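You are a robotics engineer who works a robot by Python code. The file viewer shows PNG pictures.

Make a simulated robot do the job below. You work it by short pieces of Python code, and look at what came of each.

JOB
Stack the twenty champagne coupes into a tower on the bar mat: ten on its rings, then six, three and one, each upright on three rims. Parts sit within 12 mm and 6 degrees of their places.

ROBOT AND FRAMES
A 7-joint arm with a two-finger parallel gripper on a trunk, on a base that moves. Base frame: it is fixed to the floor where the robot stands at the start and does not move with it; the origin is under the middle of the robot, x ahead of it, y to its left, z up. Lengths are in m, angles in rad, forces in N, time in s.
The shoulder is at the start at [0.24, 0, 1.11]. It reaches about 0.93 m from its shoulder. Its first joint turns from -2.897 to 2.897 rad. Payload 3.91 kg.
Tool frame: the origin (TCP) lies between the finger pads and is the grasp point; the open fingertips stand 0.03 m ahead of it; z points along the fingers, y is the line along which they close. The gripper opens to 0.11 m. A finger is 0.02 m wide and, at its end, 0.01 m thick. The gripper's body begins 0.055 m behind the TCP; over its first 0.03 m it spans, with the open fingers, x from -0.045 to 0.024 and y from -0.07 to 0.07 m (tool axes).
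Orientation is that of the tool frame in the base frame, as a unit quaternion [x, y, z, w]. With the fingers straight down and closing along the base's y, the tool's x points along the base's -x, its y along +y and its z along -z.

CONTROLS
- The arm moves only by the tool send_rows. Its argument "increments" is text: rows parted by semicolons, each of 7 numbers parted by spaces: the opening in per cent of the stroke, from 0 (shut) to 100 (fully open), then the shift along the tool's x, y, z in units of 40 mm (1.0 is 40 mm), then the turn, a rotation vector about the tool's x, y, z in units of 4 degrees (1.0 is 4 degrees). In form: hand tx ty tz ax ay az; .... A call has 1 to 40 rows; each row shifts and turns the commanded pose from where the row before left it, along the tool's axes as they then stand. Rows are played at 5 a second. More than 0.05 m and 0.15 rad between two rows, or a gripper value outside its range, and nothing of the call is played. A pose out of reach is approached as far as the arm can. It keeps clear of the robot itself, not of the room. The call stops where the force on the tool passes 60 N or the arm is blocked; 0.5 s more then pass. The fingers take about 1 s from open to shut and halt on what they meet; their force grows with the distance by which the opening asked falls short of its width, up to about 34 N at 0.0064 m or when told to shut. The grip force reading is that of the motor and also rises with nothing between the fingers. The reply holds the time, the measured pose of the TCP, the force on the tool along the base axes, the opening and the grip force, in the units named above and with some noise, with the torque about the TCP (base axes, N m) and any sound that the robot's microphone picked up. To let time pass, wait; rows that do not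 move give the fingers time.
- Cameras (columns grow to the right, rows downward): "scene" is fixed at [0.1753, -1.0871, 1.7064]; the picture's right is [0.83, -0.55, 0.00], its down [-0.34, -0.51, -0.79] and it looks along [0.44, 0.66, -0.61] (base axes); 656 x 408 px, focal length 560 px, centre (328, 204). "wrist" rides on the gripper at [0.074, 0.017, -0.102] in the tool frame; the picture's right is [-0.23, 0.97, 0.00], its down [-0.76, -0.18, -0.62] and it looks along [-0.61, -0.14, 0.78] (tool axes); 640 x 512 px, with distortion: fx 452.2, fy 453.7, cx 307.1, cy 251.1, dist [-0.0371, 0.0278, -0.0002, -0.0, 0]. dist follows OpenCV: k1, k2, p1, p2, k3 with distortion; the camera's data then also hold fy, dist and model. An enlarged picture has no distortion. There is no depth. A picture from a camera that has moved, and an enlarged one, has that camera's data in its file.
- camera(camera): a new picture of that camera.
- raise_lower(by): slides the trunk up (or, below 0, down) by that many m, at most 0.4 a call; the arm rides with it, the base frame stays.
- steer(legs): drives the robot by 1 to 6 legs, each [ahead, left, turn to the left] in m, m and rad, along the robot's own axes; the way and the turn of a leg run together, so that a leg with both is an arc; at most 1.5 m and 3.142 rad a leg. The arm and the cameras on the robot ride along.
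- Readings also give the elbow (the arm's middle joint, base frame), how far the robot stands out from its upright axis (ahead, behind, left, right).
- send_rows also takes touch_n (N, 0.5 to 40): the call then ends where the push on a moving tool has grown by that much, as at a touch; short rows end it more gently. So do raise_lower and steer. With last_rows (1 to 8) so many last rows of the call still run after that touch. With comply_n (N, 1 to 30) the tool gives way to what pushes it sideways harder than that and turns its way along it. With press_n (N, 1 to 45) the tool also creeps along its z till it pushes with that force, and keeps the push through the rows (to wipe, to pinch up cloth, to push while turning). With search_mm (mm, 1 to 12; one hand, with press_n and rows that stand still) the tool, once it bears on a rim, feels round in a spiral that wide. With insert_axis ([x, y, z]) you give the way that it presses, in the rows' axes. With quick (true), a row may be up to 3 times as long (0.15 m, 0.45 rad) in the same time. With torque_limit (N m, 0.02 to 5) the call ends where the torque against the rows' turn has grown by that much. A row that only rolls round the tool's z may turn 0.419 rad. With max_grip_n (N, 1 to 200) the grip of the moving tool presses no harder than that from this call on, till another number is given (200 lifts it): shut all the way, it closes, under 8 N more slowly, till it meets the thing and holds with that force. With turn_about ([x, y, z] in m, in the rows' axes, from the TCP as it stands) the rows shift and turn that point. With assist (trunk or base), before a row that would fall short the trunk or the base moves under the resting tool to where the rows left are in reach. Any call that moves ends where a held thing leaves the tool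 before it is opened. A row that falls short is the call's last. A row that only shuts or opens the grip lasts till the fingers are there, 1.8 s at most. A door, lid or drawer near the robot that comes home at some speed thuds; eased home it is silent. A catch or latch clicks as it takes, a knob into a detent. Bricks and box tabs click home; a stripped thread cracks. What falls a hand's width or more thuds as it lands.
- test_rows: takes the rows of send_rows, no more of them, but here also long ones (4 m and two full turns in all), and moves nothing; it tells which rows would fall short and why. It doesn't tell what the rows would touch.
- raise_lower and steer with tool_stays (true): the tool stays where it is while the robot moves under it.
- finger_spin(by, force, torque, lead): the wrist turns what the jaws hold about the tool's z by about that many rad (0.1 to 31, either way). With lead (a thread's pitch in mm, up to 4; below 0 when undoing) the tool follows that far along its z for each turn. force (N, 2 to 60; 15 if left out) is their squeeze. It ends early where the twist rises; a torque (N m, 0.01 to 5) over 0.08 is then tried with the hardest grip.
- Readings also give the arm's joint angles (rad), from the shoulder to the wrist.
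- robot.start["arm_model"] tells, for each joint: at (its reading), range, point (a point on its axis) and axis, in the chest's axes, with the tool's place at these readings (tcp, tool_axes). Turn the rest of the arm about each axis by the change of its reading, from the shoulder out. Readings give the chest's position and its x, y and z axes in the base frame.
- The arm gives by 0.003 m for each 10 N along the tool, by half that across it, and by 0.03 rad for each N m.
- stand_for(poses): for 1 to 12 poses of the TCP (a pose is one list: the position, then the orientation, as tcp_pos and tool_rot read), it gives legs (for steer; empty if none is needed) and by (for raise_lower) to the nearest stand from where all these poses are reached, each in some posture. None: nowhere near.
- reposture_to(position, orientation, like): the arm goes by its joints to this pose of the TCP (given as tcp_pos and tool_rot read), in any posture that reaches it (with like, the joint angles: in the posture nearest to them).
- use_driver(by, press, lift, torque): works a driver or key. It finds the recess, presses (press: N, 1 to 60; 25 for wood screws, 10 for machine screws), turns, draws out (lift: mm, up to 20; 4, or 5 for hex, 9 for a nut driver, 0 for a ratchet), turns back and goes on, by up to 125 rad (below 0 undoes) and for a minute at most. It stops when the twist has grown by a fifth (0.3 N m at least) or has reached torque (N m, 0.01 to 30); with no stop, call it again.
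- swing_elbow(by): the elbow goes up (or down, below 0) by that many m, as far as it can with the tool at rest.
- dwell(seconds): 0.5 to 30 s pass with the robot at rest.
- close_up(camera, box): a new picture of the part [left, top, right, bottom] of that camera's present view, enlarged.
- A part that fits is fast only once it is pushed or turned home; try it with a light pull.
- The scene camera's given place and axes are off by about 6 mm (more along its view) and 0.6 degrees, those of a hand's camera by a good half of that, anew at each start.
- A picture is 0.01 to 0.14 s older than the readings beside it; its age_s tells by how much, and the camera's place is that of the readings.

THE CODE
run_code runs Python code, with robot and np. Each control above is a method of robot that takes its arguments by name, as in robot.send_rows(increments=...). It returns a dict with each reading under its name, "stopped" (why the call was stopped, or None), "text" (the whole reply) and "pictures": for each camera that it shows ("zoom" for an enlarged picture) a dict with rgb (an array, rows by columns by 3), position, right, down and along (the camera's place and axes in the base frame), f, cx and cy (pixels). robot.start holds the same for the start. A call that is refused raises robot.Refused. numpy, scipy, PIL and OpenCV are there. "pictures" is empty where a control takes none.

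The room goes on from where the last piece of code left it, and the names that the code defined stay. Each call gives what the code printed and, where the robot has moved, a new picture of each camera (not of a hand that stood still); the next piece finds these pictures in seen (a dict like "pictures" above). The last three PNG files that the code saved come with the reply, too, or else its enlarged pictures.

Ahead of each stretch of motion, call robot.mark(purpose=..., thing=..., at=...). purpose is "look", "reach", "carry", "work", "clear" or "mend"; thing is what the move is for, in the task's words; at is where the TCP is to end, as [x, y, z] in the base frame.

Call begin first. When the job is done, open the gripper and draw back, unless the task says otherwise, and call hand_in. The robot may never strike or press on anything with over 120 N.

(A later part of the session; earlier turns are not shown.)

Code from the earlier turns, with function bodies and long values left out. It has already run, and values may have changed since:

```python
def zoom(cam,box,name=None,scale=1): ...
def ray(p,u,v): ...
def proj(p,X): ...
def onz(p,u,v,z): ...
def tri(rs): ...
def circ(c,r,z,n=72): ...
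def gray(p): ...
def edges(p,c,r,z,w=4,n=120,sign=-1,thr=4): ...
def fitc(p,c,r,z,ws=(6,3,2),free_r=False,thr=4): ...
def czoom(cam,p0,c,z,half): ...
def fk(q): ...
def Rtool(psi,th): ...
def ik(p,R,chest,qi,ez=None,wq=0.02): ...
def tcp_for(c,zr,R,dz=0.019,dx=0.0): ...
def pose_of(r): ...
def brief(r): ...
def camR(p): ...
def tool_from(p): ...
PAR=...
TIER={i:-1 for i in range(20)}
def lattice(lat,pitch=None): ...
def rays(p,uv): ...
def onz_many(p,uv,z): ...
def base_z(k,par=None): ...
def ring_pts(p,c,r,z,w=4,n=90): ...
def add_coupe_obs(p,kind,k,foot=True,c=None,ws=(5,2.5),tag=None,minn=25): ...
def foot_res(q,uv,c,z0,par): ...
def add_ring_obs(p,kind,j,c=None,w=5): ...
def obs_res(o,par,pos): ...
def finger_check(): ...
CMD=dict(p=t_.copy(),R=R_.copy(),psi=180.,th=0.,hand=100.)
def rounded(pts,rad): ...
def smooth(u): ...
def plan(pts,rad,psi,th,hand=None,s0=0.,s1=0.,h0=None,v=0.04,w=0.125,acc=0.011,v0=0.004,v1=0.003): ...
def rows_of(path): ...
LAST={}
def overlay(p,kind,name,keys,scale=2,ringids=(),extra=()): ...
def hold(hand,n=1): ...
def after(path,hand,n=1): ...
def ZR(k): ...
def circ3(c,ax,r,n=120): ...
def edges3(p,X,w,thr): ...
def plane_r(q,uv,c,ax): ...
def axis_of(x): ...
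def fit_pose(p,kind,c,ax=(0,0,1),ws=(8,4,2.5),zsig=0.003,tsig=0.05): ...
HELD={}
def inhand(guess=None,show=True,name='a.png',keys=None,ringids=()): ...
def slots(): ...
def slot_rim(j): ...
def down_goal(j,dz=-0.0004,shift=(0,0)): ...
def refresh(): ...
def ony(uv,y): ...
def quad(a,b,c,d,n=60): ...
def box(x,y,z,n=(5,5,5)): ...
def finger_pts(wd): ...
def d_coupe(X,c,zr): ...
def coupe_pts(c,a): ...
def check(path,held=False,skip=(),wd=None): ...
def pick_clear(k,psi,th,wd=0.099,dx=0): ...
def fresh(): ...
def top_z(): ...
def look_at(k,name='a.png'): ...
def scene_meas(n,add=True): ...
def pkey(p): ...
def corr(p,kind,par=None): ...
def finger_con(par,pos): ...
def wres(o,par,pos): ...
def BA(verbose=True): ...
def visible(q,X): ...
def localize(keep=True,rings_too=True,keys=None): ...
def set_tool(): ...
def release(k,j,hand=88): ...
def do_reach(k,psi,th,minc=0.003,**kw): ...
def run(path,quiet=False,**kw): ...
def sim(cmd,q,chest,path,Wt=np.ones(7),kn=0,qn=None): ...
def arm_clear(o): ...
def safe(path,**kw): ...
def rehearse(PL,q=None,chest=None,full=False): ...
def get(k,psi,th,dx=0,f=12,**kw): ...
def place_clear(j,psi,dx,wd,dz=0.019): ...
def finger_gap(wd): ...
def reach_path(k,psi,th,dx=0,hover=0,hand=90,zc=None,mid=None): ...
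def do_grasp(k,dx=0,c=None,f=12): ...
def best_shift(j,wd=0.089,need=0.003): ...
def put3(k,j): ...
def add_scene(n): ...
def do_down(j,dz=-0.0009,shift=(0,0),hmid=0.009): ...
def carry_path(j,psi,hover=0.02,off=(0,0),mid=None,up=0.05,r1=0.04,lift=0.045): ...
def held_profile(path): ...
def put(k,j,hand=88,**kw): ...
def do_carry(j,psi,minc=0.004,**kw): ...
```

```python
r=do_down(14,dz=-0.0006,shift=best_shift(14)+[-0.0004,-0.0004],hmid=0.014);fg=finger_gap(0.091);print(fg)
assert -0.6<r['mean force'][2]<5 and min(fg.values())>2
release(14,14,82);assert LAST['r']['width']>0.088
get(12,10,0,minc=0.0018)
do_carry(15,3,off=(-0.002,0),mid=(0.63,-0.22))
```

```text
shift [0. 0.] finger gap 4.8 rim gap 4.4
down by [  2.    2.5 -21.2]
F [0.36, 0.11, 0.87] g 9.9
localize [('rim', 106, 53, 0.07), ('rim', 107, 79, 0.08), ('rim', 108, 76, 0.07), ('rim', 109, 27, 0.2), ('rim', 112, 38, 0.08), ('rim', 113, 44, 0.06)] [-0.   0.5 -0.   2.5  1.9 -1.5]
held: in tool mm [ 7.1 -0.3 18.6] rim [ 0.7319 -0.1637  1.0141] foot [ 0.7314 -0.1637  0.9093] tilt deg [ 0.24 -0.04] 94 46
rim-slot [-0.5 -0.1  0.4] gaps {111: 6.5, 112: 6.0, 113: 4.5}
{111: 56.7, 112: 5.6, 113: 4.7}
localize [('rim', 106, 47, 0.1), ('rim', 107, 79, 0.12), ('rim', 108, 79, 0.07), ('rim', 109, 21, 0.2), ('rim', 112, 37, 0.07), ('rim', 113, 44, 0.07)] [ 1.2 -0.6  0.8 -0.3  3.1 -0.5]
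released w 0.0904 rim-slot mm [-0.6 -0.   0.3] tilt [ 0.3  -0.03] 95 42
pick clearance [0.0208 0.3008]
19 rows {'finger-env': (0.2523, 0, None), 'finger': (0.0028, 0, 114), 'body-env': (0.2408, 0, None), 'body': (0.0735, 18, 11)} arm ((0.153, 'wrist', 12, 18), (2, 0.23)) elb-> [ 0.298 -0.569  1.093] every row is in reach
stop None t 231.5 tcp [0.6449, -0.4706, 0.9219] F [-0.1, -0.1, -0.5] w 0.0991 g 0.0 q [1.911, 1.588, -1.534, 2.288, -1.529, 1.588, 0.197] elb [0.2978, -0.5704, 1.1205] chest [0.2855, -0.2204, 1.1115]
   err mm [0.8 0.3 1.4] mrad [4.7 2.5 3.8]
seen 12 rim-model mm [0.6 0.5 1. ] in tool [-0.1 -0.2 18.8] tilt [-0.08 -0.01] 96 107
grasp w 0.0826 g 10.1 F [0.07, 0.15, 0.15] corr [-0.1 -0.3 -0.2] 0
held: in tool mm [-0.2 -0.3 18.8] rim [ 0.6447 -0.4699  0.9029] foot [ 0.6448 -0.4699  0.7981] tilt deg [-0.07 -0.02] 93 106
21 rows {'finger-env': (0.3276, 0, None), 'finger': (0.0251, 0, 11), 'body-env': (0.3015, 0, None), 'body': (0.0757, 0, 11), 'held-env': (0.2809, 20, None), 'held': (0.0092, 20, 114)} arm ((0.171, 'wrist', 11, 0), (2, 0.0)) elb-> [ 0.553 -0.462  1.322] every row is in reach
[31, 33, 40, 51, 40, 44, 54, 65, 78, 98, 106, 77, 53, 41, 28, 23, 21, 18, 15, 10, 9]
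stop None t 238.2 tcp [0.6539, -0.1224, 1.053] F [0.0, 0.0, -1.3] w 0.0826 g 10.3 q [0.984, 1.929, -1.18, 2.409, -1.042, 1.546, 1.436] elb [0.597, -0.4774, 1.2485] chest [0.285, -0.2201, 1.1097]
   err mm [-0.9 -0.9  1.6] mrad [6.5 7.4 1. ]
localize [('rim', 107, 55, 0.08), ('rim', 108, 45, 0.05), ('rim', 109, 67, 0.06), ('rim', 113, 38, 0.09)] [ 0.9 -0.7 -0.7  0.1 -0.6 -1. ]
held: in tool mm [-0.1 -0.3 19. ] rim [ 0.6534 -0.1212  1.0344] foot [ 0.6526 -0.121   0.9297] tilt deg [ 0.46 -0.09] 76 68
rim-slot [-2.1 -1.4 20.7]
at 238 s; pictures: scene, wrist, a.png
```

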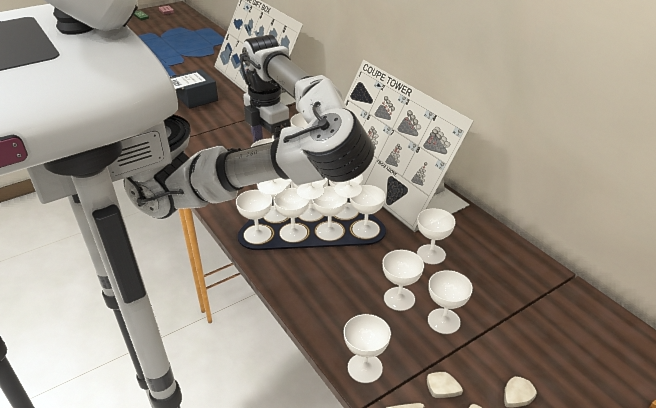

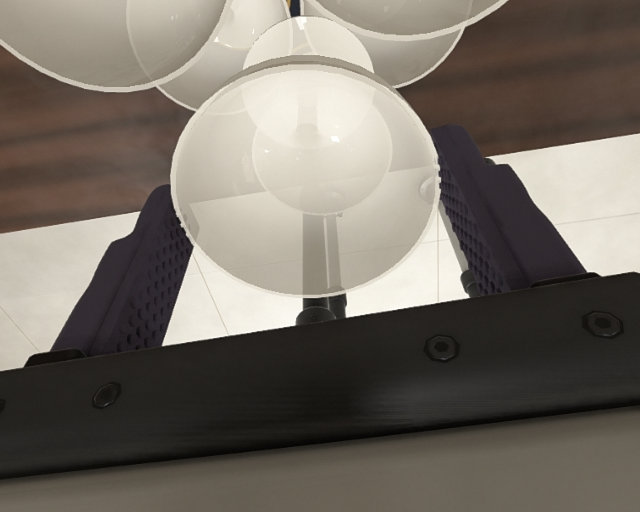

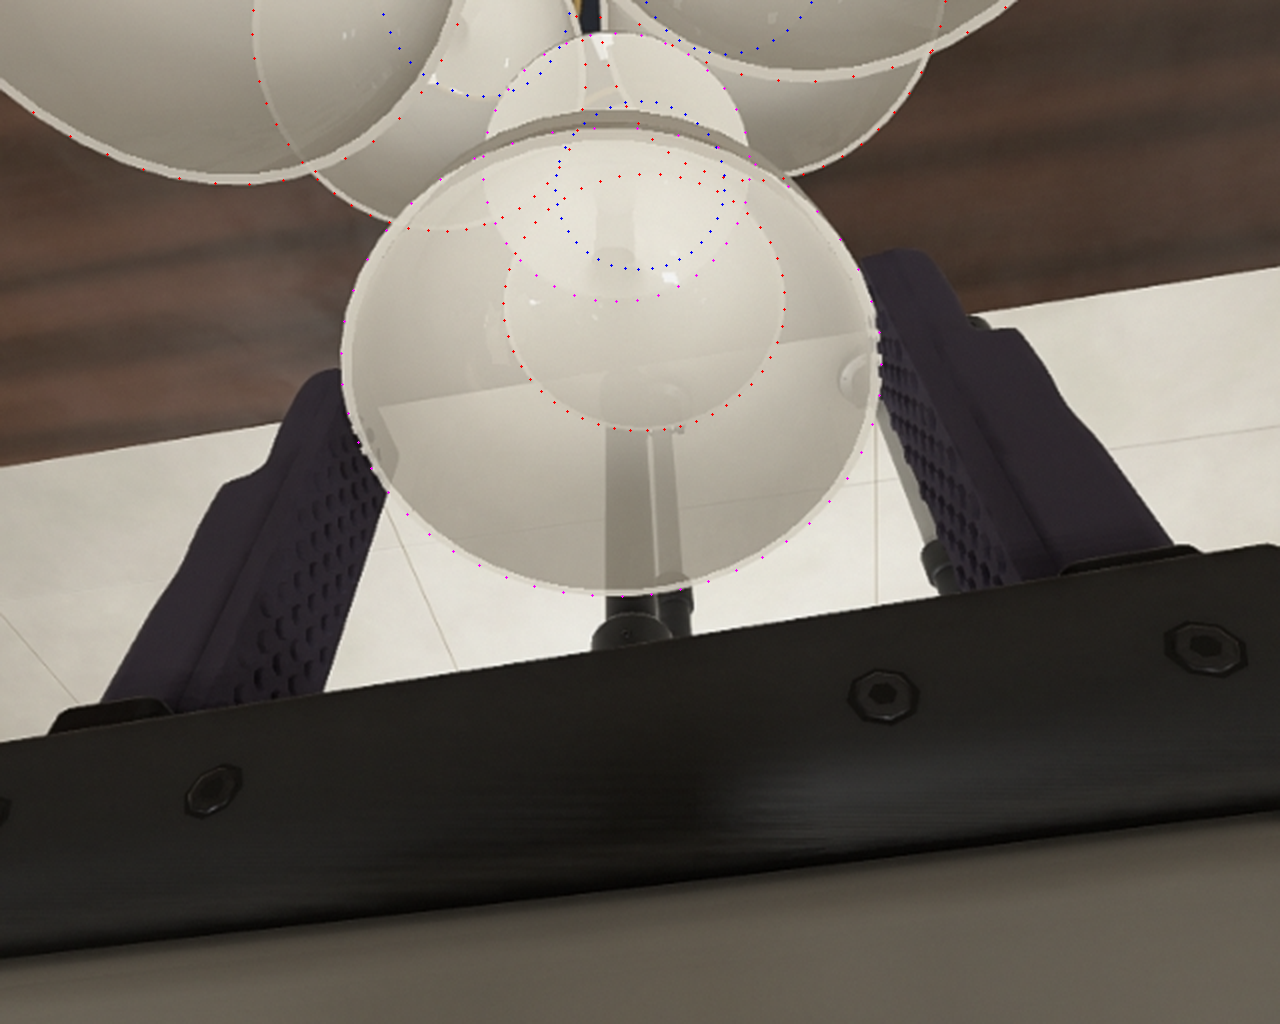

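```python
put(12,15,dz=-0.0005,shift=np.array([-0.0002,0.0]))
get(17,20,15,mid=(0.76,-0.33,1.10))
for n in range(110,116): add_scene(n)
print();zoom('scene',[215,85,415,255],'b.png',2)
```

```text
down by [  2.3   1.3 -21.2]
F [-0.34, -0.07, 0.51] g 10.5
localize [('rim', 107, 51, 0.09), ('rim', 108, 43, 0.09), ('rim', 109, 59, 0.07), ('rim', 113, 37, 0.15), ('rim', 114, 33, 0.08)] [ 0.5 -1.4  0.   0.   3.4  0.7]
held: in tool mm [-0.1 -0.3 18.9] rim [ 0.6558 -0.12    1.0142] foot [ 0.6552 -0.1201  0.9094] tilt deg [0.3  0.06] 73 48
rim-slot [ 0.3 -0.2  0.5] gaps {113: 4.5, 114: 3.7}
localize [('rim', 107, 52, 0.08), ('rim', 108, 44, 0.09), ('rim', 109, 61, 0.06), ('rim', 113, 37, 0.12), ('rim', 114, 31, 0.06)] [-0.2 -0.7  0.2  0.9  2.3 -0.8]
released w 0.0964 rim-slot mm [ 0.2 -0.2  0.4] tilt [0.23 0.03] 73 46
pick clearance [0.0633 0.0819]
21 rows {'finger-env': (0.0815, 20, None), 'finger': (0.0052, 0, 115), 'body-env': (0.0912, 20, None), 'body': (0.0628, 20, 17)} arm ((0.076, 'elbow', 11, 20), (4, 0.14)) elb-> [ 0.525 -0.55   1.06 ] every row is in reach
stop None t 245.7 tcp [0.9102, -0.406, 0.9199] F [1.5, 0.2, -0.6] w 0.0985 g 0.1 q [1.276, 1.517, -1.508, 1.742, -1.639, 1.382, 0.115] elb [0.5215, -0.5536, 1.0939] chest [0.2859, -0.2209, 1.1114]
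   err mm [ 1.1  0.1 -0. ] mrad [5.4 2.8 1.9]
seen 17 rim-model mm [1.9 0.5 0.1] in tool [ 0.9  0.  18.6] tilt [-0.05 -0.07] 120 75
grasp w 0.0832 g 10.7 F [-0.1, 0.09, -0.2] corr [ 0.9 -0.1 -0.4] 0
held: in tool mm [ 0.7 -0.3 18.5] rim [ 0.9156 -0.4034  0.902 ] foot [ 0.9157 -0.4033  0.7972] tilt deg [-0.06 -0.07] 119 70
110 [0.7 0.9] 104 0.07 | 111 [0.3 0.9] 108 0.1 | 112 [0.2 0.9] 113 0.1 | 113 [0.4 0.9] 118 0.09 | 114 [0.3 0.9] 120 0.09 | 115 [0.2 0.7] 118 0.07 |
at 248 s; pictures: scene, wrist, a.png, b.png
```

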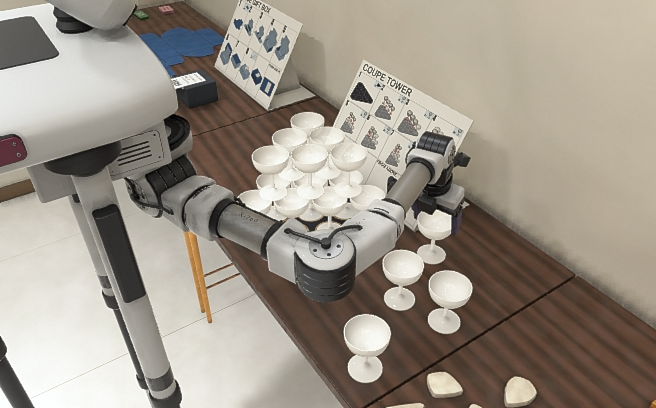

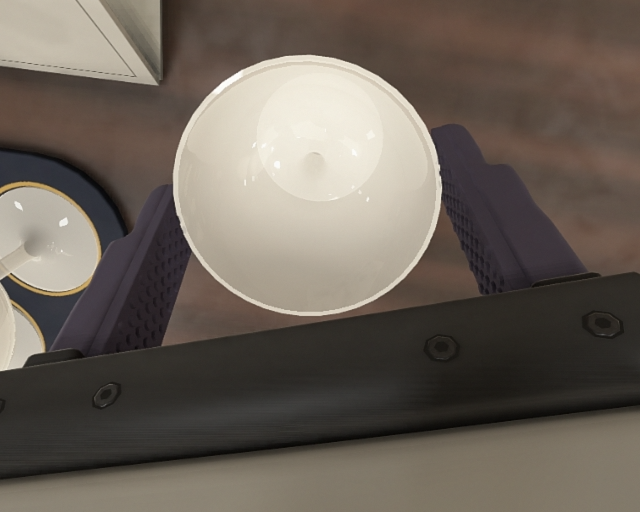

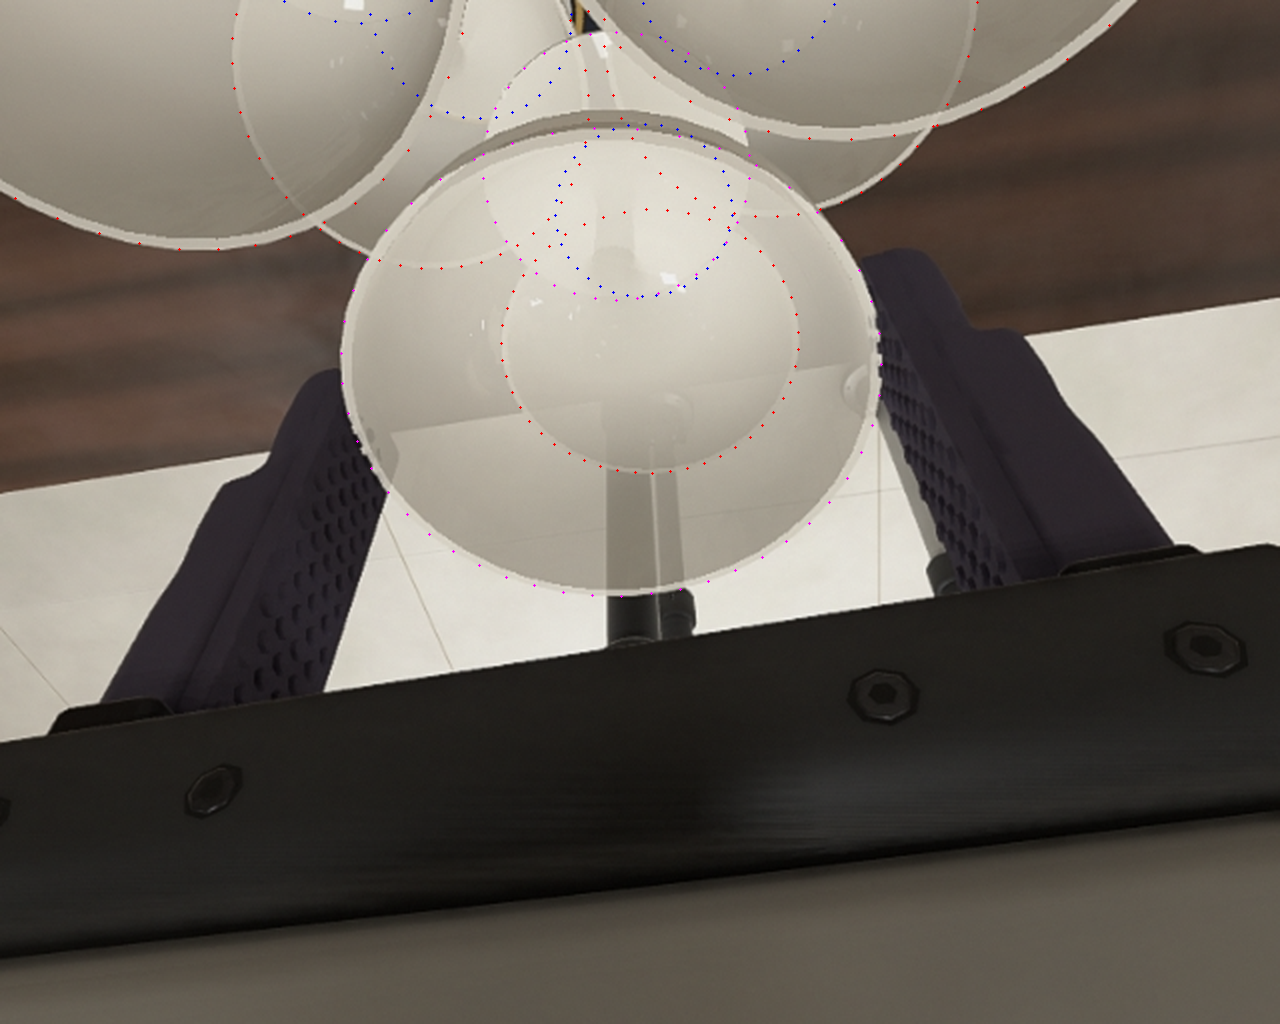

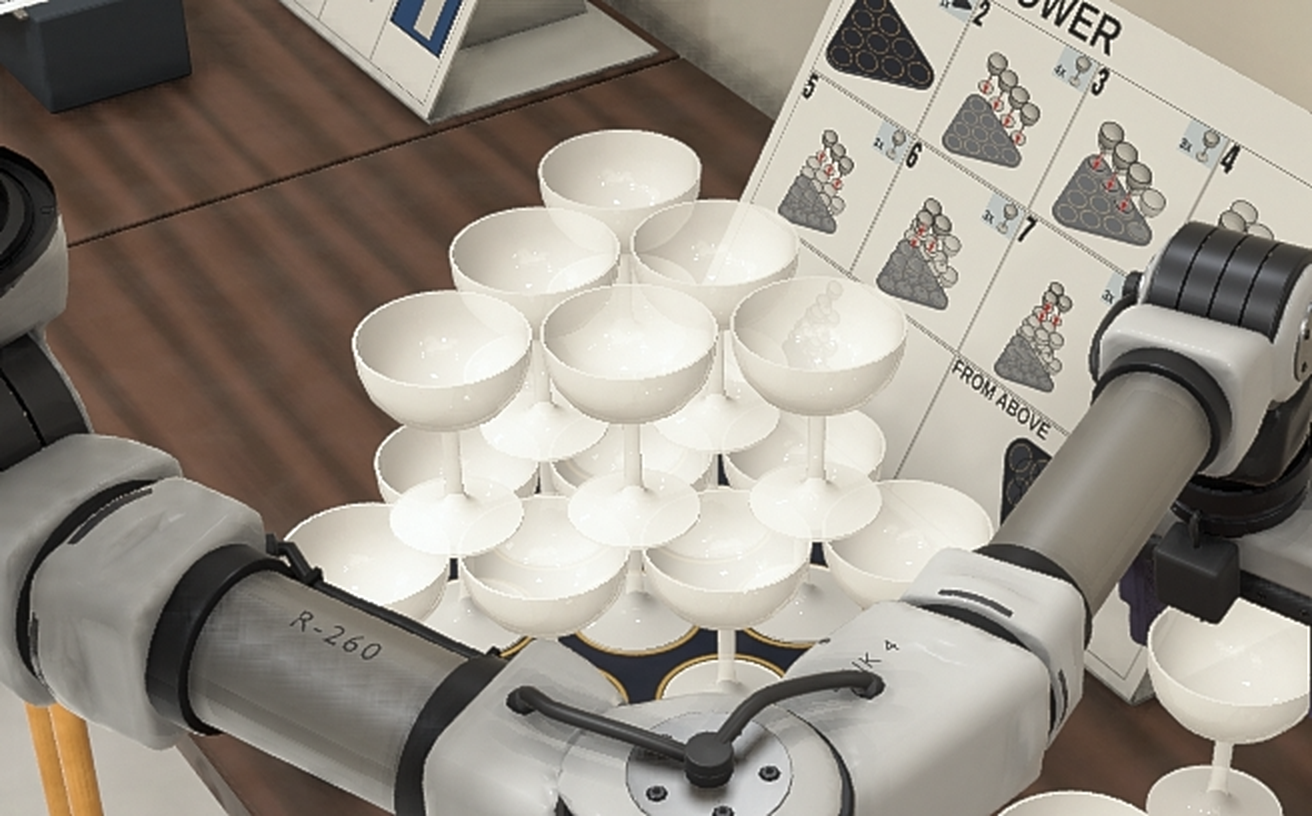

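```python
def base_z(k,par=None):
    par=par or PAR; t=TIER[k]
    return par['zt'] if t<0 else par['zt']+par['tm']+t*(par['H']+0.0005)
def slot_rim(j): c,t=slots()[j];return np.r_[c,PAR['zt']+PAR['tm']+(t+1)*PAR['H']+t*0.0005]
do_carry(16,25)
```

```text
23 rows {'finger-env': (0.0829, 0, None), 'finger': (0.0714, 0, 103), 'body-env': (0.0921, 0, None), 'body': (0.0816, 0, 103), 'held-env': (0.0572, 0, None), 'held': (0.0417, 13, 112)} arm ((0.113, 'elbow', 11, 0), (2, 0.09)) elb-> [ 0.613 -0.436  1.293] every row is in reach
[83, 85, 90, 100, 93, 102, 115, 129, 120, 107, 89, 66, 45, 42, 44, 45, 47, 48, 48, 43, 33, 24, 20]
stop None t 252.6 tcp [0.7787, -0.078, 1.1581] F [0.0, 0.5, -0.5] w 0.0832 g 10.4 q [0.801, 1.95, -1.093, 2.023, -1.218, 1.644, 0.911] elb [0.6351, -0.4336, 1.2576] chest [0.2849, -0.2201, 1.1093]
   err mm [ 0.1 -0.5 -0.4] mrad [-3.2  4.6  0.9]
localize [('rim', 100, 44, 0.1), ('rim', 102, 69, 0.1), ('rim', 103, 113, 0.09), ('rim', 104, 32, 0.08), ('rim', 106, 30, 0.11), ('rim', 108, 58, 0.07), ('rim', 109, 28, 0.15), ('rim', 110, 37, 0.1), ('rim', 111, 35, 0.06), ('rim', 112, 94, 0.11), ('rim', 113, 73, 0.06), ('rim', 114, 32, 0.18), ('rim', 115, 35, 0.2)] [-0.3 -0.4  0.6  0.4  1.2 -0.9]
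held: in tool mm [ 0.4 -0.5 18.6] rim [ 0.7822 -0.0757  1.1396] foot [ 0.7831 -0.0764  1.0348] tilt deg [-0.49  0.38] 91 20
rim-slot [-0.8 -0.9 20. ]
at 253 s; pictures: scene, wrist, a.png
```

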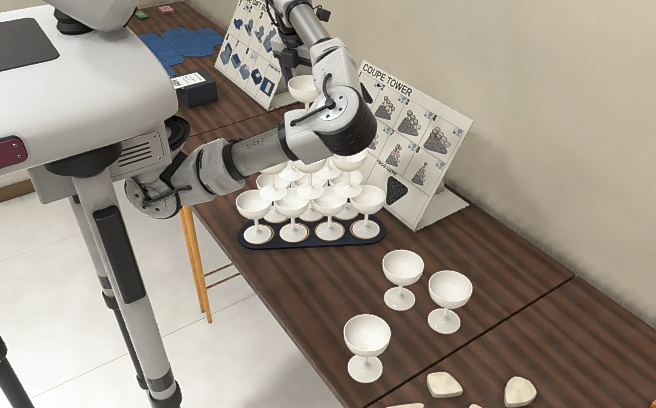

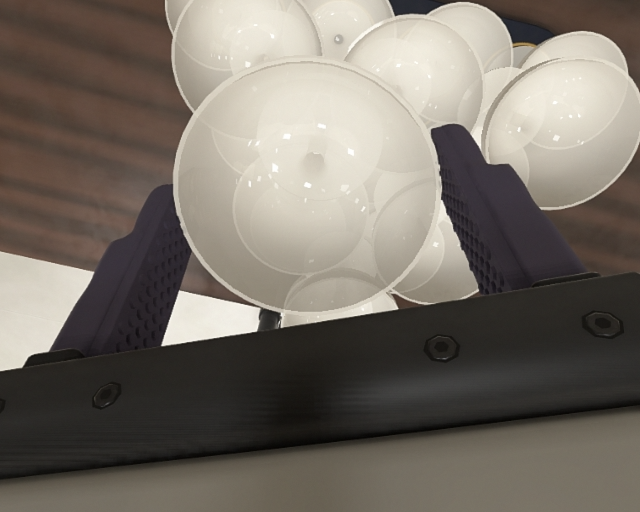

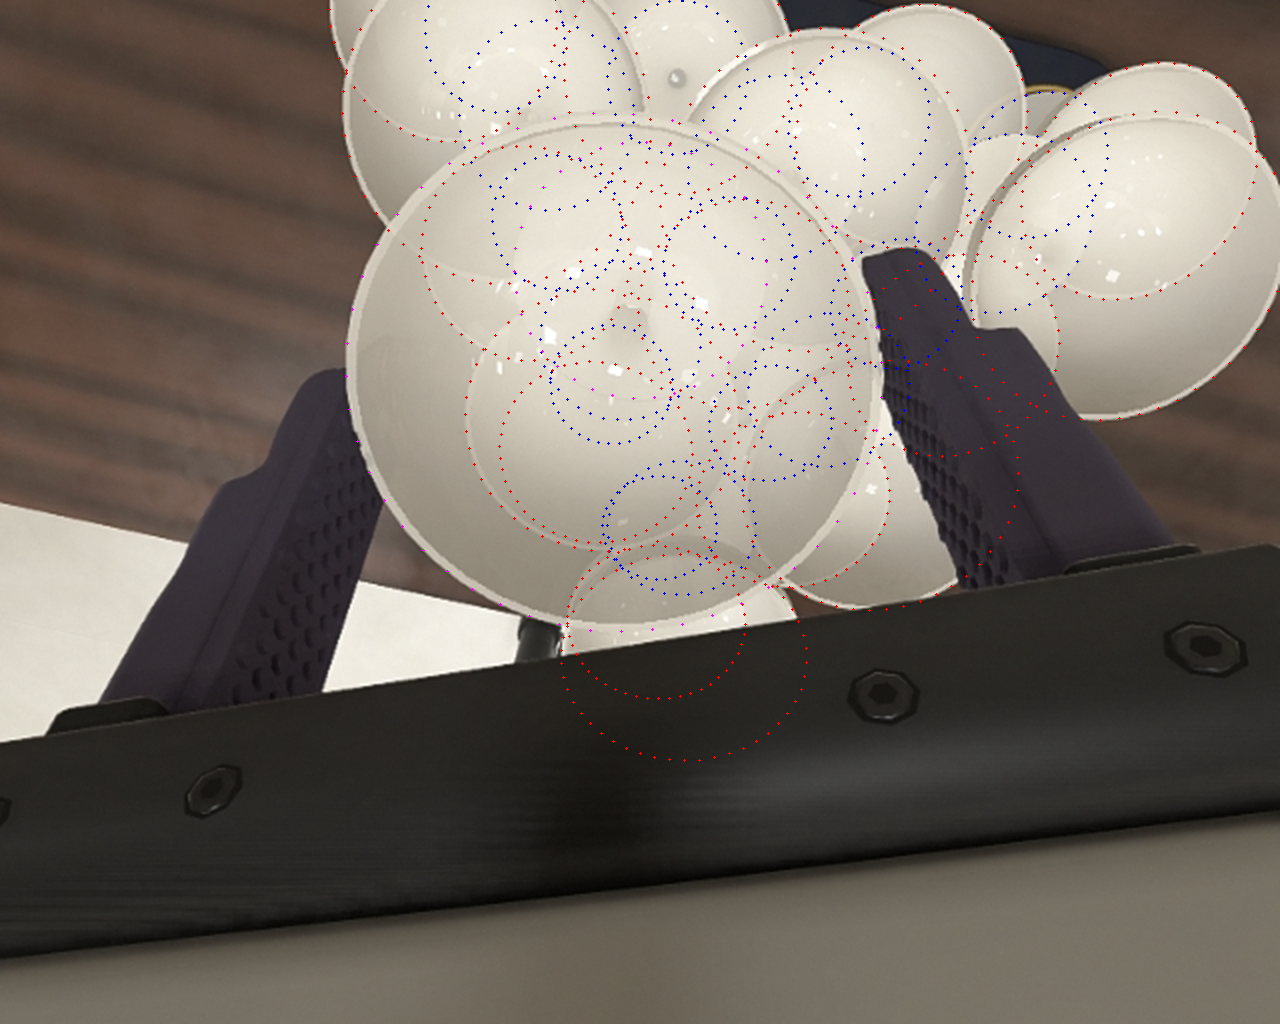

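```python
put(17,16,dz=-0.0009,shift=np.array([0.0003,0.0004]))
get(15,58,15,mid=(0.76,-0.40,1.19))
do_carry(17,53,off=(0,-0.002))
```

```text
down by [  0.7   1.6 -20.9]
F [-0.15, -0.21, -0.49] g 10.0
localize [('rim', 100, 43, 0.09), ('rim', 102, 65, 0.12), ('rim', 103, 89, 0.13), ('rim', 104, 22, 0.11), ('rim', 106, 33, 0.08), ('rim', 108, 50, 0.07), ('rim', 109, 22, 0.31), ('rim', 110, 41, 0.06), ('rim', 111, 40, 0.08), ('rim', 112, 74, 0.09), ('rim', 113, 67, 0.07), ('rim', 115, 32, 0.22)] [ 0.6  0.1  0.7 -0.6  1.4 -1.7]
held: in tool mm [ 0.4 -0.5 17.8] rim [ 0.7822 -0.074   1.1203] foot [ 0.7862 -0.075   1.0156] tilt deg [-2.22  0.54] 82 23
rim-slot [-0.8  0.8  0.7] gaps {}
localize [('rim', 100, 41, 0.09), ('rim', 102, 60, 0.1), ('rim', 103, 89, 0.09), ('rim', 104, 23, 0.1), ('rim', 108, 49, 0.08), ('rim', 110, 42, 0.09), ('rim', 111, 39, 0.06), ('rim', 112, 53, 0.1), ('rim', 113, 60, 0.06), ('rim', 114, 24, 0.22), ('rim', 115, 30, 0.23)] [ 0.7 -0.   0.8 -0.2  1.7 -1.9]
released w 0.0971 rim-slot mm [-0.6  0.3 -0.1] tilt [-0.64 -0.01] 78 13
pick clearance [0.0137 0.2311]
23 rows {'finger-env': (0.2327, 22, None), 'finger': (0.0061, 1, 116), 'body-env': (0.2308, 22, None), 'body': (0.0593, 22, 16)} arm ((0.064, 'fore', 11, 22), (6, 0.0)) elb-> [ 0.407 -0.549  0.96 ] every row is in reach
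stop None t 260.6 tcp [0.7608, -0.4762, 0.9215] F [0.4, -0.1, 0.4] w 0.0992 g 0.0 q [1.682, 1.449, -1.461, 1.955, -1.461, 1.529, -0.744] elb [0.3797, -0.5796, 1.069] chest [0.2858, -0.2194, 1.1089]
   err mm [ 0.1 -1.1  0.9] mrad [1.7 5.7 0.2]
seen 15 rim-model mm [ 0.2 -0.7  0.6] in tool [ 0.3 -0.  18.9] tilt [-0.11  0.04] 120 60
grasp w 0.0829 g 9.7 F [0.15, -0.09, -0.06] corr [ 0.3 -0.1 -0.1] 0
held: in tool mm [ 0.3 -0.3 18.9] rim [ 0.7621 -0.4728  0.9025] foot [ 0.7625 -0.4729  0.7977] tilt deg [-0.18  0.07] 120 84
22 rows {'finger-env': (0.2343, 0, None), 'finger': (0.0175, 0, 16), 'body-env': (0.2318, 0, None), 'body': (0.0616, 0, 16), 'held-env': (0.2032, 0, None), 'held': (0.0104, 21, 116)} arm ((0.14, 'fore', 11, 0), (2, 0.1)) elb-> [ 0.535 -0.496  1.288] every row is in reach
[24, 26, 35, 39, 32, 56, 87, 116, 140, 154, 137, 114, 85, 57, 45, 46, 47, 48, 30, 18, 11, 10]
stop None t 267.4 tcp [0.7808, -0.1707, 1.1596] F [0.7, -0.3, -1.3] w 0.0829 g 10.2 q [1.115, 1.939, -1.08, 2.025, -1.044, 1.548, 0.136] elb [0.559, -0.5031, 1.2532] chest [0.2858, -0.2194, 1.1089]
   err mm [-0.7 -0.8  1.2] mrad [4.3 3.1 7.6]
localize [('rim', 102, 31, 0.08), ('rim', 103, 62, 0.1), ('rim', 106, 30, 0.1), ('rim', 107, 30, 0.12), ('rim', 109, 28, 0.1), ('rim', 112, 38, 0.1), ('rim', 113, 80, 0.09), ('rim', 114, 73, 0.11), ('rim', 115, 52, 0.17), ('rim', 116, 54, 0.11)] [-0.  -0.5 -0.1  0.2 -0.5 -0.4]
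held: in tool mm [ 0.2 -0.3 18.9] rim [ 0.7827 -0.1665  1.1406] foot [ 0.7835 -0.1663  1.0359] tilt deg [-0.45 -0.12] 83 17
rim-slot [-0.8 -3.2 21.1]
at 267 s; pictures: scene, wrist, a.png
```

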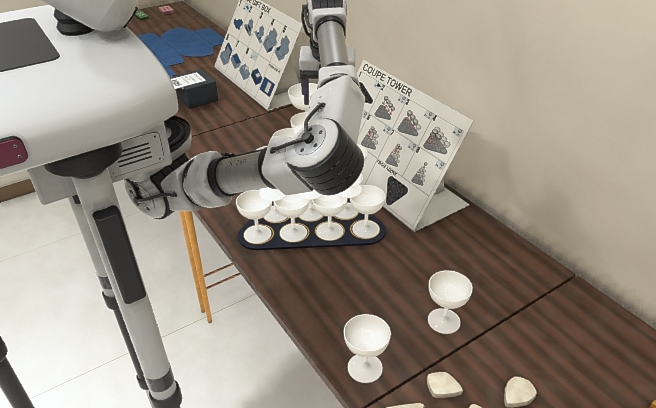

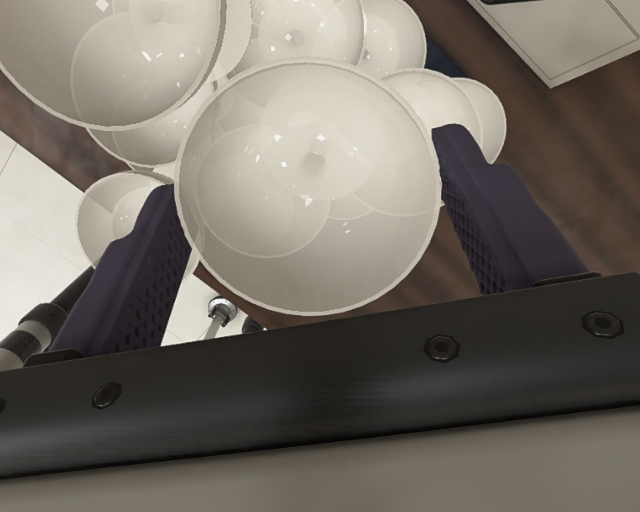

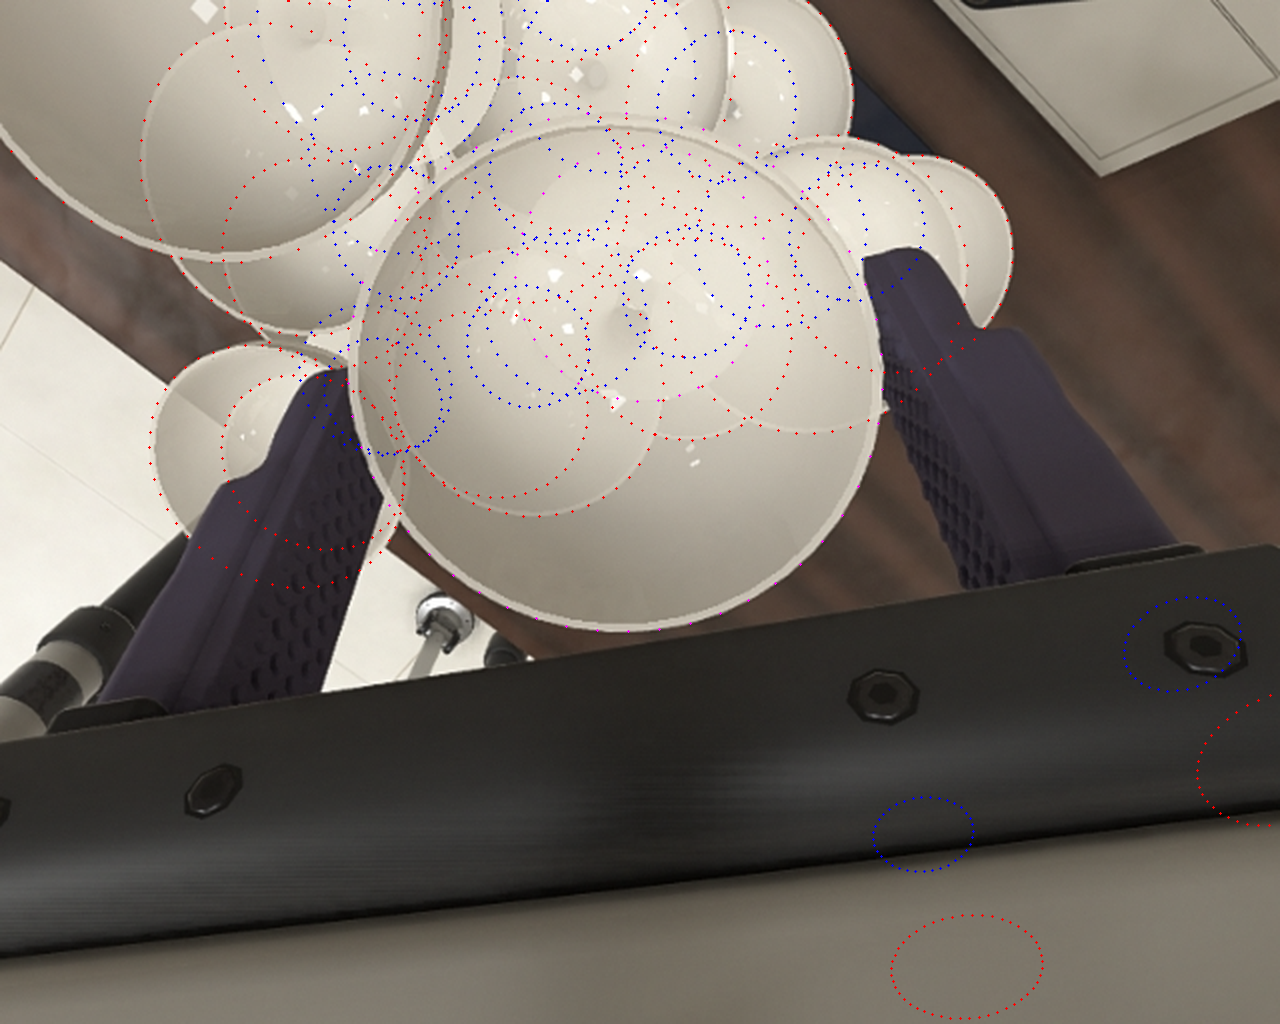

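```python
put(15,17,dz=-0.001,shift=np.array([0.0,-0.0002]))
get(11,0,8,mid=(0.65,-0.44,1.19))
for n in (116,117): add_scene(n)
print()
do_carry(18,3,off=(-0.002,0),mid=(0.655,-0.20))
```

```text
down by [  0.4   2.9 -22.1]
F [0.69, -0.08, 2.5] g 10.5
localize [('rim', 102, 34, 0.07), ('rim', 103, 58, 0.14), ('rim', 106, 24, 0.09), ('rim', 107, 26, 0.09), ('rim', 109, 27, 0.07), ('rim', 112, 43, 0.1), ('rim', 113, 77, 0.07), ('rim', 114, 66, 0.1), ('rim', 115, 49, 0.23), ('rim', 116, 50, 0.09)] [-0.5 -0.4 -0.2  2.   1.9  0.7]
held: in tool mm [ 0.2 -0.3 18.9] rim [ 0.7836 -0.1639  1.1197] foot [ 0.7844 -0.1638  1.0149] tilt deg [-0.44 -0.05] 81 16
rim-slot [ 0.1 -0.6  0.1] gaps {116: 5.4}
localize [('rim', 102, 33, 0.1), ('rim', 103, 62, 0.1), ('rim', 106, 24, 0.07), ('rim', 107, 29, 0.19), ('rim', 109, 23, 0.07), ('rim', 112, 42, 0.11), ('rim', 113, 78, 0.08), ('rim', 114, 66, 0.16), ('rim', 115, 42, 0.28), ('rim', 116, 51, 0.08)] [ 0.1  0.1 -0.2  0.6 -0.2 -0.3]
released w 0.0965 rim-slot mm [ 0.5 -0.6  0.2] tilt [-0.16 -0.02] 69 14
pick clearance [0.1575 0.3998]
23 rows {'finger-env': (0.2356, 0, None), 'finger': (0.0058, 0, 117), 'body-env': (0.2695, 0, None), 'body': (0.0628, 0, 117)} arm ((0.151, 'wrist', 117, 0), (6, 0.14)) elb-> [ 0.217 -0.53   1.031] would fall short: row 21, 22, 23 (row 21: the arm would meet the robot's body; short by 0.013 m and 0.0 rad; another posture of the arm reaches the last pose; with assist the robot looks for a place from which the rows are in reach)
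Traceback (most recent call last):
  File "code59", line 3, in <module>
    get(11,0,8,mid=(0.65,-0.44,1.19))
    ~~~^^^^^^^^^^^^^^^^^^^^^^^^^^^^^^
  File "code34", line 8, in get
    c=do_reach(k,psi,th,dx=dx,**kw)
  File "code27", line 10, in do_reach
    path,g=reach_path(k,psi,th,**kw);c=safe(path)
                                       ~~~~^^^^^^
  File "code30", line 18, in safe
    assert t.startswith('every row'),t
           ~~~~~~~~~~~~^^^^^^^^^^^^^
AssertionError: would fall short: row 21, 22, 23 (row 21: the arm would meet the robot's body; short by 0.013 m and 0.0 rad; another posture of the arm reaches the last pose; with assist the robot looks for a place from which the rows are in reach)
at 270 s; pictures: scene, wrist, a.png
```

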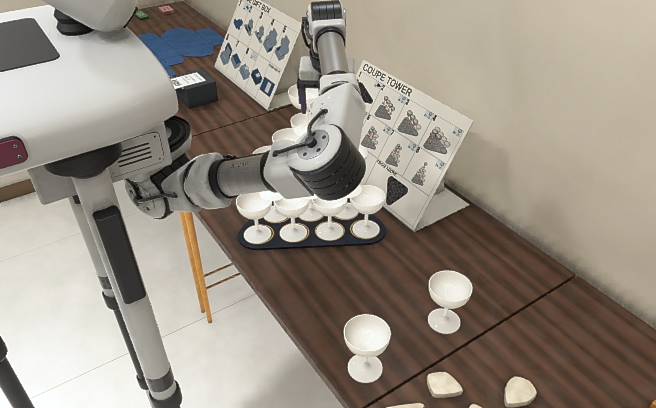

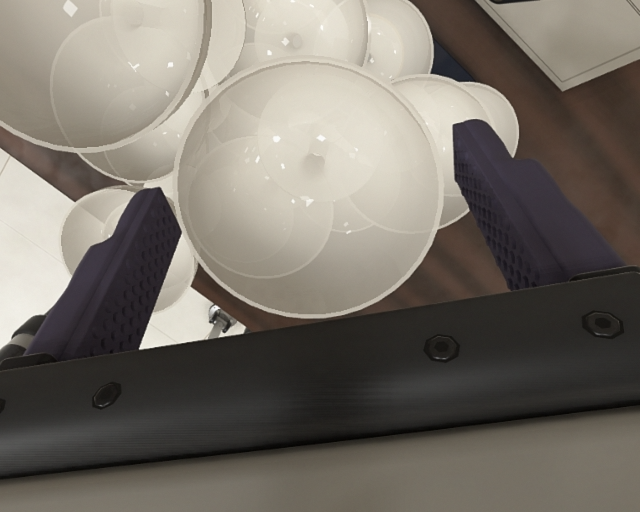

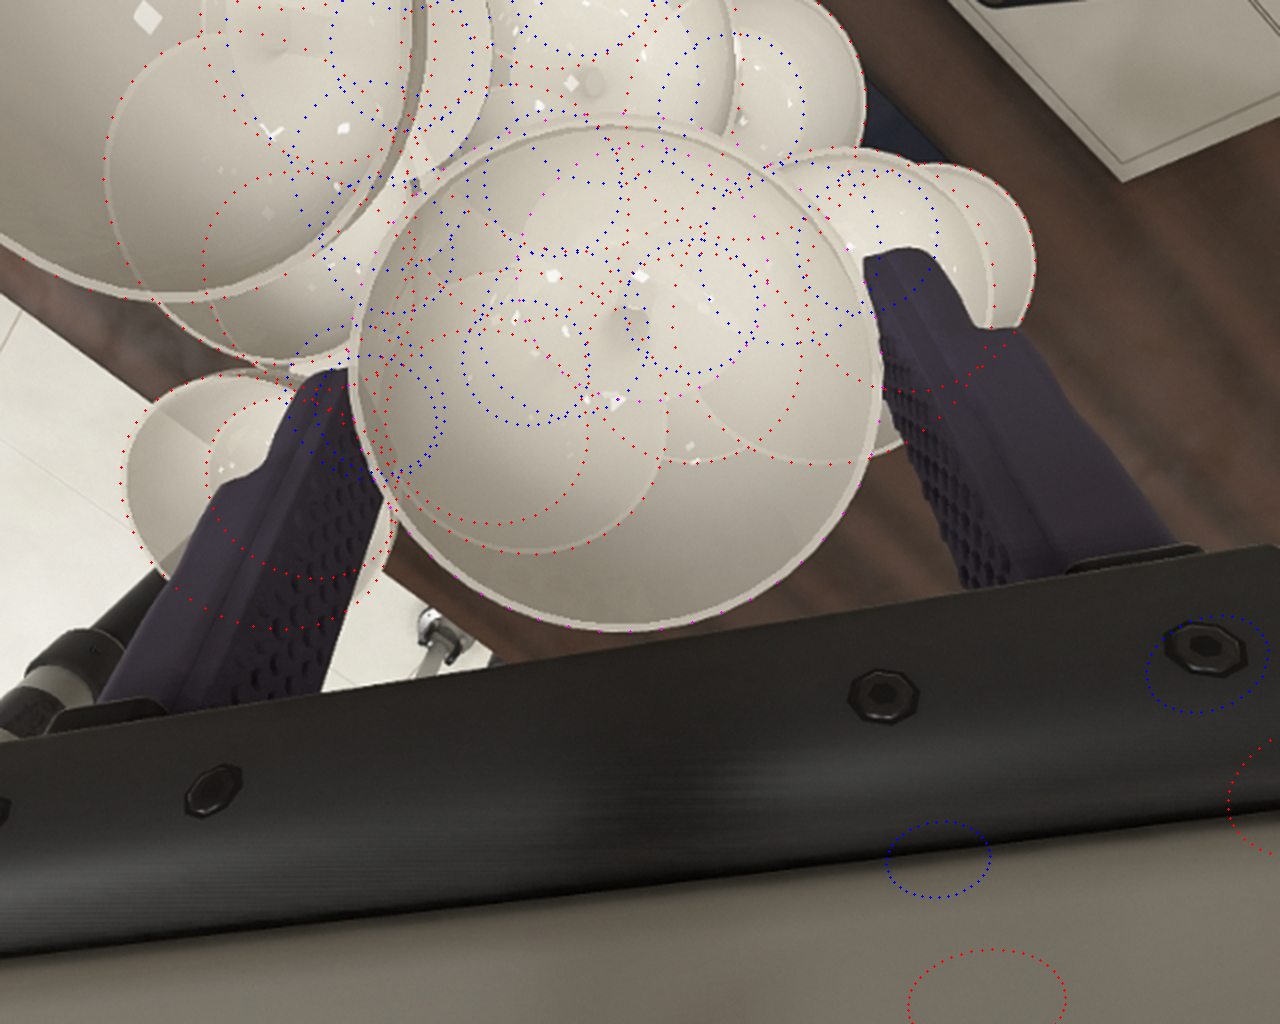

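```python
for ps,th in ((0,0),(-20,0),(0,-8),(10,-12),(0,-15)):
    path,g=reach_path(11,ps,th,mid=(0.66,-0.46,1.19));o=sim(CMD,np.array(LAST['r']['joint angles']),np.array(LAST['r']['chest position']),path)
    print(ps,th,o[-1][0].round(2),o[-1][1][3].round(3),robot.test_rows(increments=rows_of(path))['text'])
```

```text
0 0 [ 2.09  1.44 -1.45  2.13 -1.62  1.74  0.03] [ 0.24  -0.547  1.066] every row is in reach
-20 0 [ 2.1   1.52 -1.49  2.13 -1.58  1.66  0.38] [ 0.236 -0.548  1.092] every row is in reach
0 -8 [ 2.01  1.52 -1.5   2.07 -1.58  1.8   0.06] [ 0.266 -0.56   1.092] every row is in reach
10 -12 [ 1.96  1.52 -1.51  2.06 -1.6   1.86 -0.08] [ 0.28  -0.565  1.094] every row is in reach
0 -15 [ 1.93  1.57 -1.55  2.02 -1.54  1.85  0.09] [ 0.291 -0.569  1.111] every row is in reach
at 270 s; pictures: scene, wrist
```

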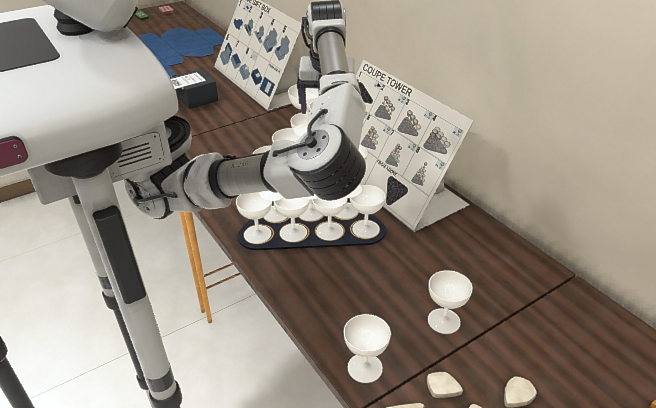

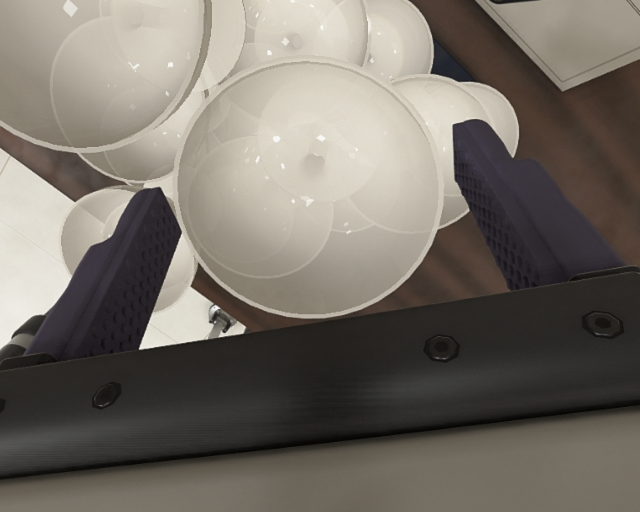

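```python
get(11,-5,-6,mid=(0.66,-0.46,1.19))
for n in (116,117): add_scene(n)
print()
do_carry(18,3,off=(-0.002,0),mid=(0.655,-0.20))
```

```text
pick clearance [0.1517 0.3945]
23 rows {'finger-env': (0.2356, 0, None), 'finger': (0.0058, 0, 117), 'body-env': (0.2695, 0, None), 'body': (0.0628, 0, 117)} arm ((0.151, 'wrist', 117, 0), (6, 0.08)) elb-> [ 0.259 -0.558  1.092] every row is in reach
stop None t 275.3 tcp [0.5981, -0.576, 0.9213] F [-0.3, 0.1, -0.1] w 0.0993 g 0.0 q [2.026, 1.717, -1.62, 2.072, -1.447, 1.566, 0.12] elb [0.2605, -0.5567, 1.163] chest [0.2837, -0.2203, 1.1089]
   err mm [-1.8 -1.5  1.3] mrad [ 4.1  4.3 -0.6]
seen 11 rim-model mm [-1.1  0.2  1.1] in tool [ 0.6 -1.6 18.7] tilt [-0.1   0.04] 66 86
grasp w 0.0835 g 9.5 F [-0.04, -0.22, 0.16] corr [ 0.6 -1.7 -0.3] 2
held: in tool mm [-0.8 -0.3 18.9] rim [ 0.5953 -0.5726  0.9016] foot [ 0.5956 -0.5728  0.7968] tilt deg [-0.15  0.09] 74 89
116 [0.3 0.2] 100 0.1 | 117 [0.1 0.3] 96 0.12 | 
26 rows {'finger-env': (0.35, 25, None), 'finger': (0.0266, 25, 117), 'body-env': (0.3094, 25, None), 'body': (0.091, 25, 117), 'held-env': (0.2861, 25, None), 'held': (0.0092, 25, 116)} arm ((0.174, 'wrist', 116, 25), (2, 0.0)) elb-> [ 0.575 -0.443  1.319] every row is in reach
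[121, 122, 126, 135, 129, 135, 150, 166, 181, 192, 198, 204, 214, 190, 155, 122, 91, 64, 47, 44, 36, 28, 22, 16, 10, 9]
stop None t 283.1 tcp [0.7081, -0.121, 1.1614] F [-0.5, -0.7, -1.7] w 0.0835 g 9.1 q [0.897, 2.011, -1.096, 2.03, -0.853, 1.785, 1.269] elb [0.61, -0.4529, 1.2776] chest [0.2837, -0.2203, 1.1084]
   err mm [-0.7  0.   1.2] mrad [ 2.4  2.1 -0.5]
localize [('rim', 108, 30, 0.13), ('rim', 109, 23, 0.61), ('rim', 113, 42, 0.08), ('rim', 114, 37, 0.11), ('rim', 115, 39, 0.13), ('rim', 116, 39, 0.07)] [ 0.9 -0.9 -0.1 -0.7  0.1 -0.7]
held: in tool mm [-0.8 -0.3 19.1] rim [ 0.7048 -0.1204  1.1405] foot [ 0.7049 -0.1208  1.0357] tilt deg [-0.05  0.21] 72 40
rim-slot [-1.8 -0.8 20.9]
at 283 s; pictures: scene, wrist, a.png
```

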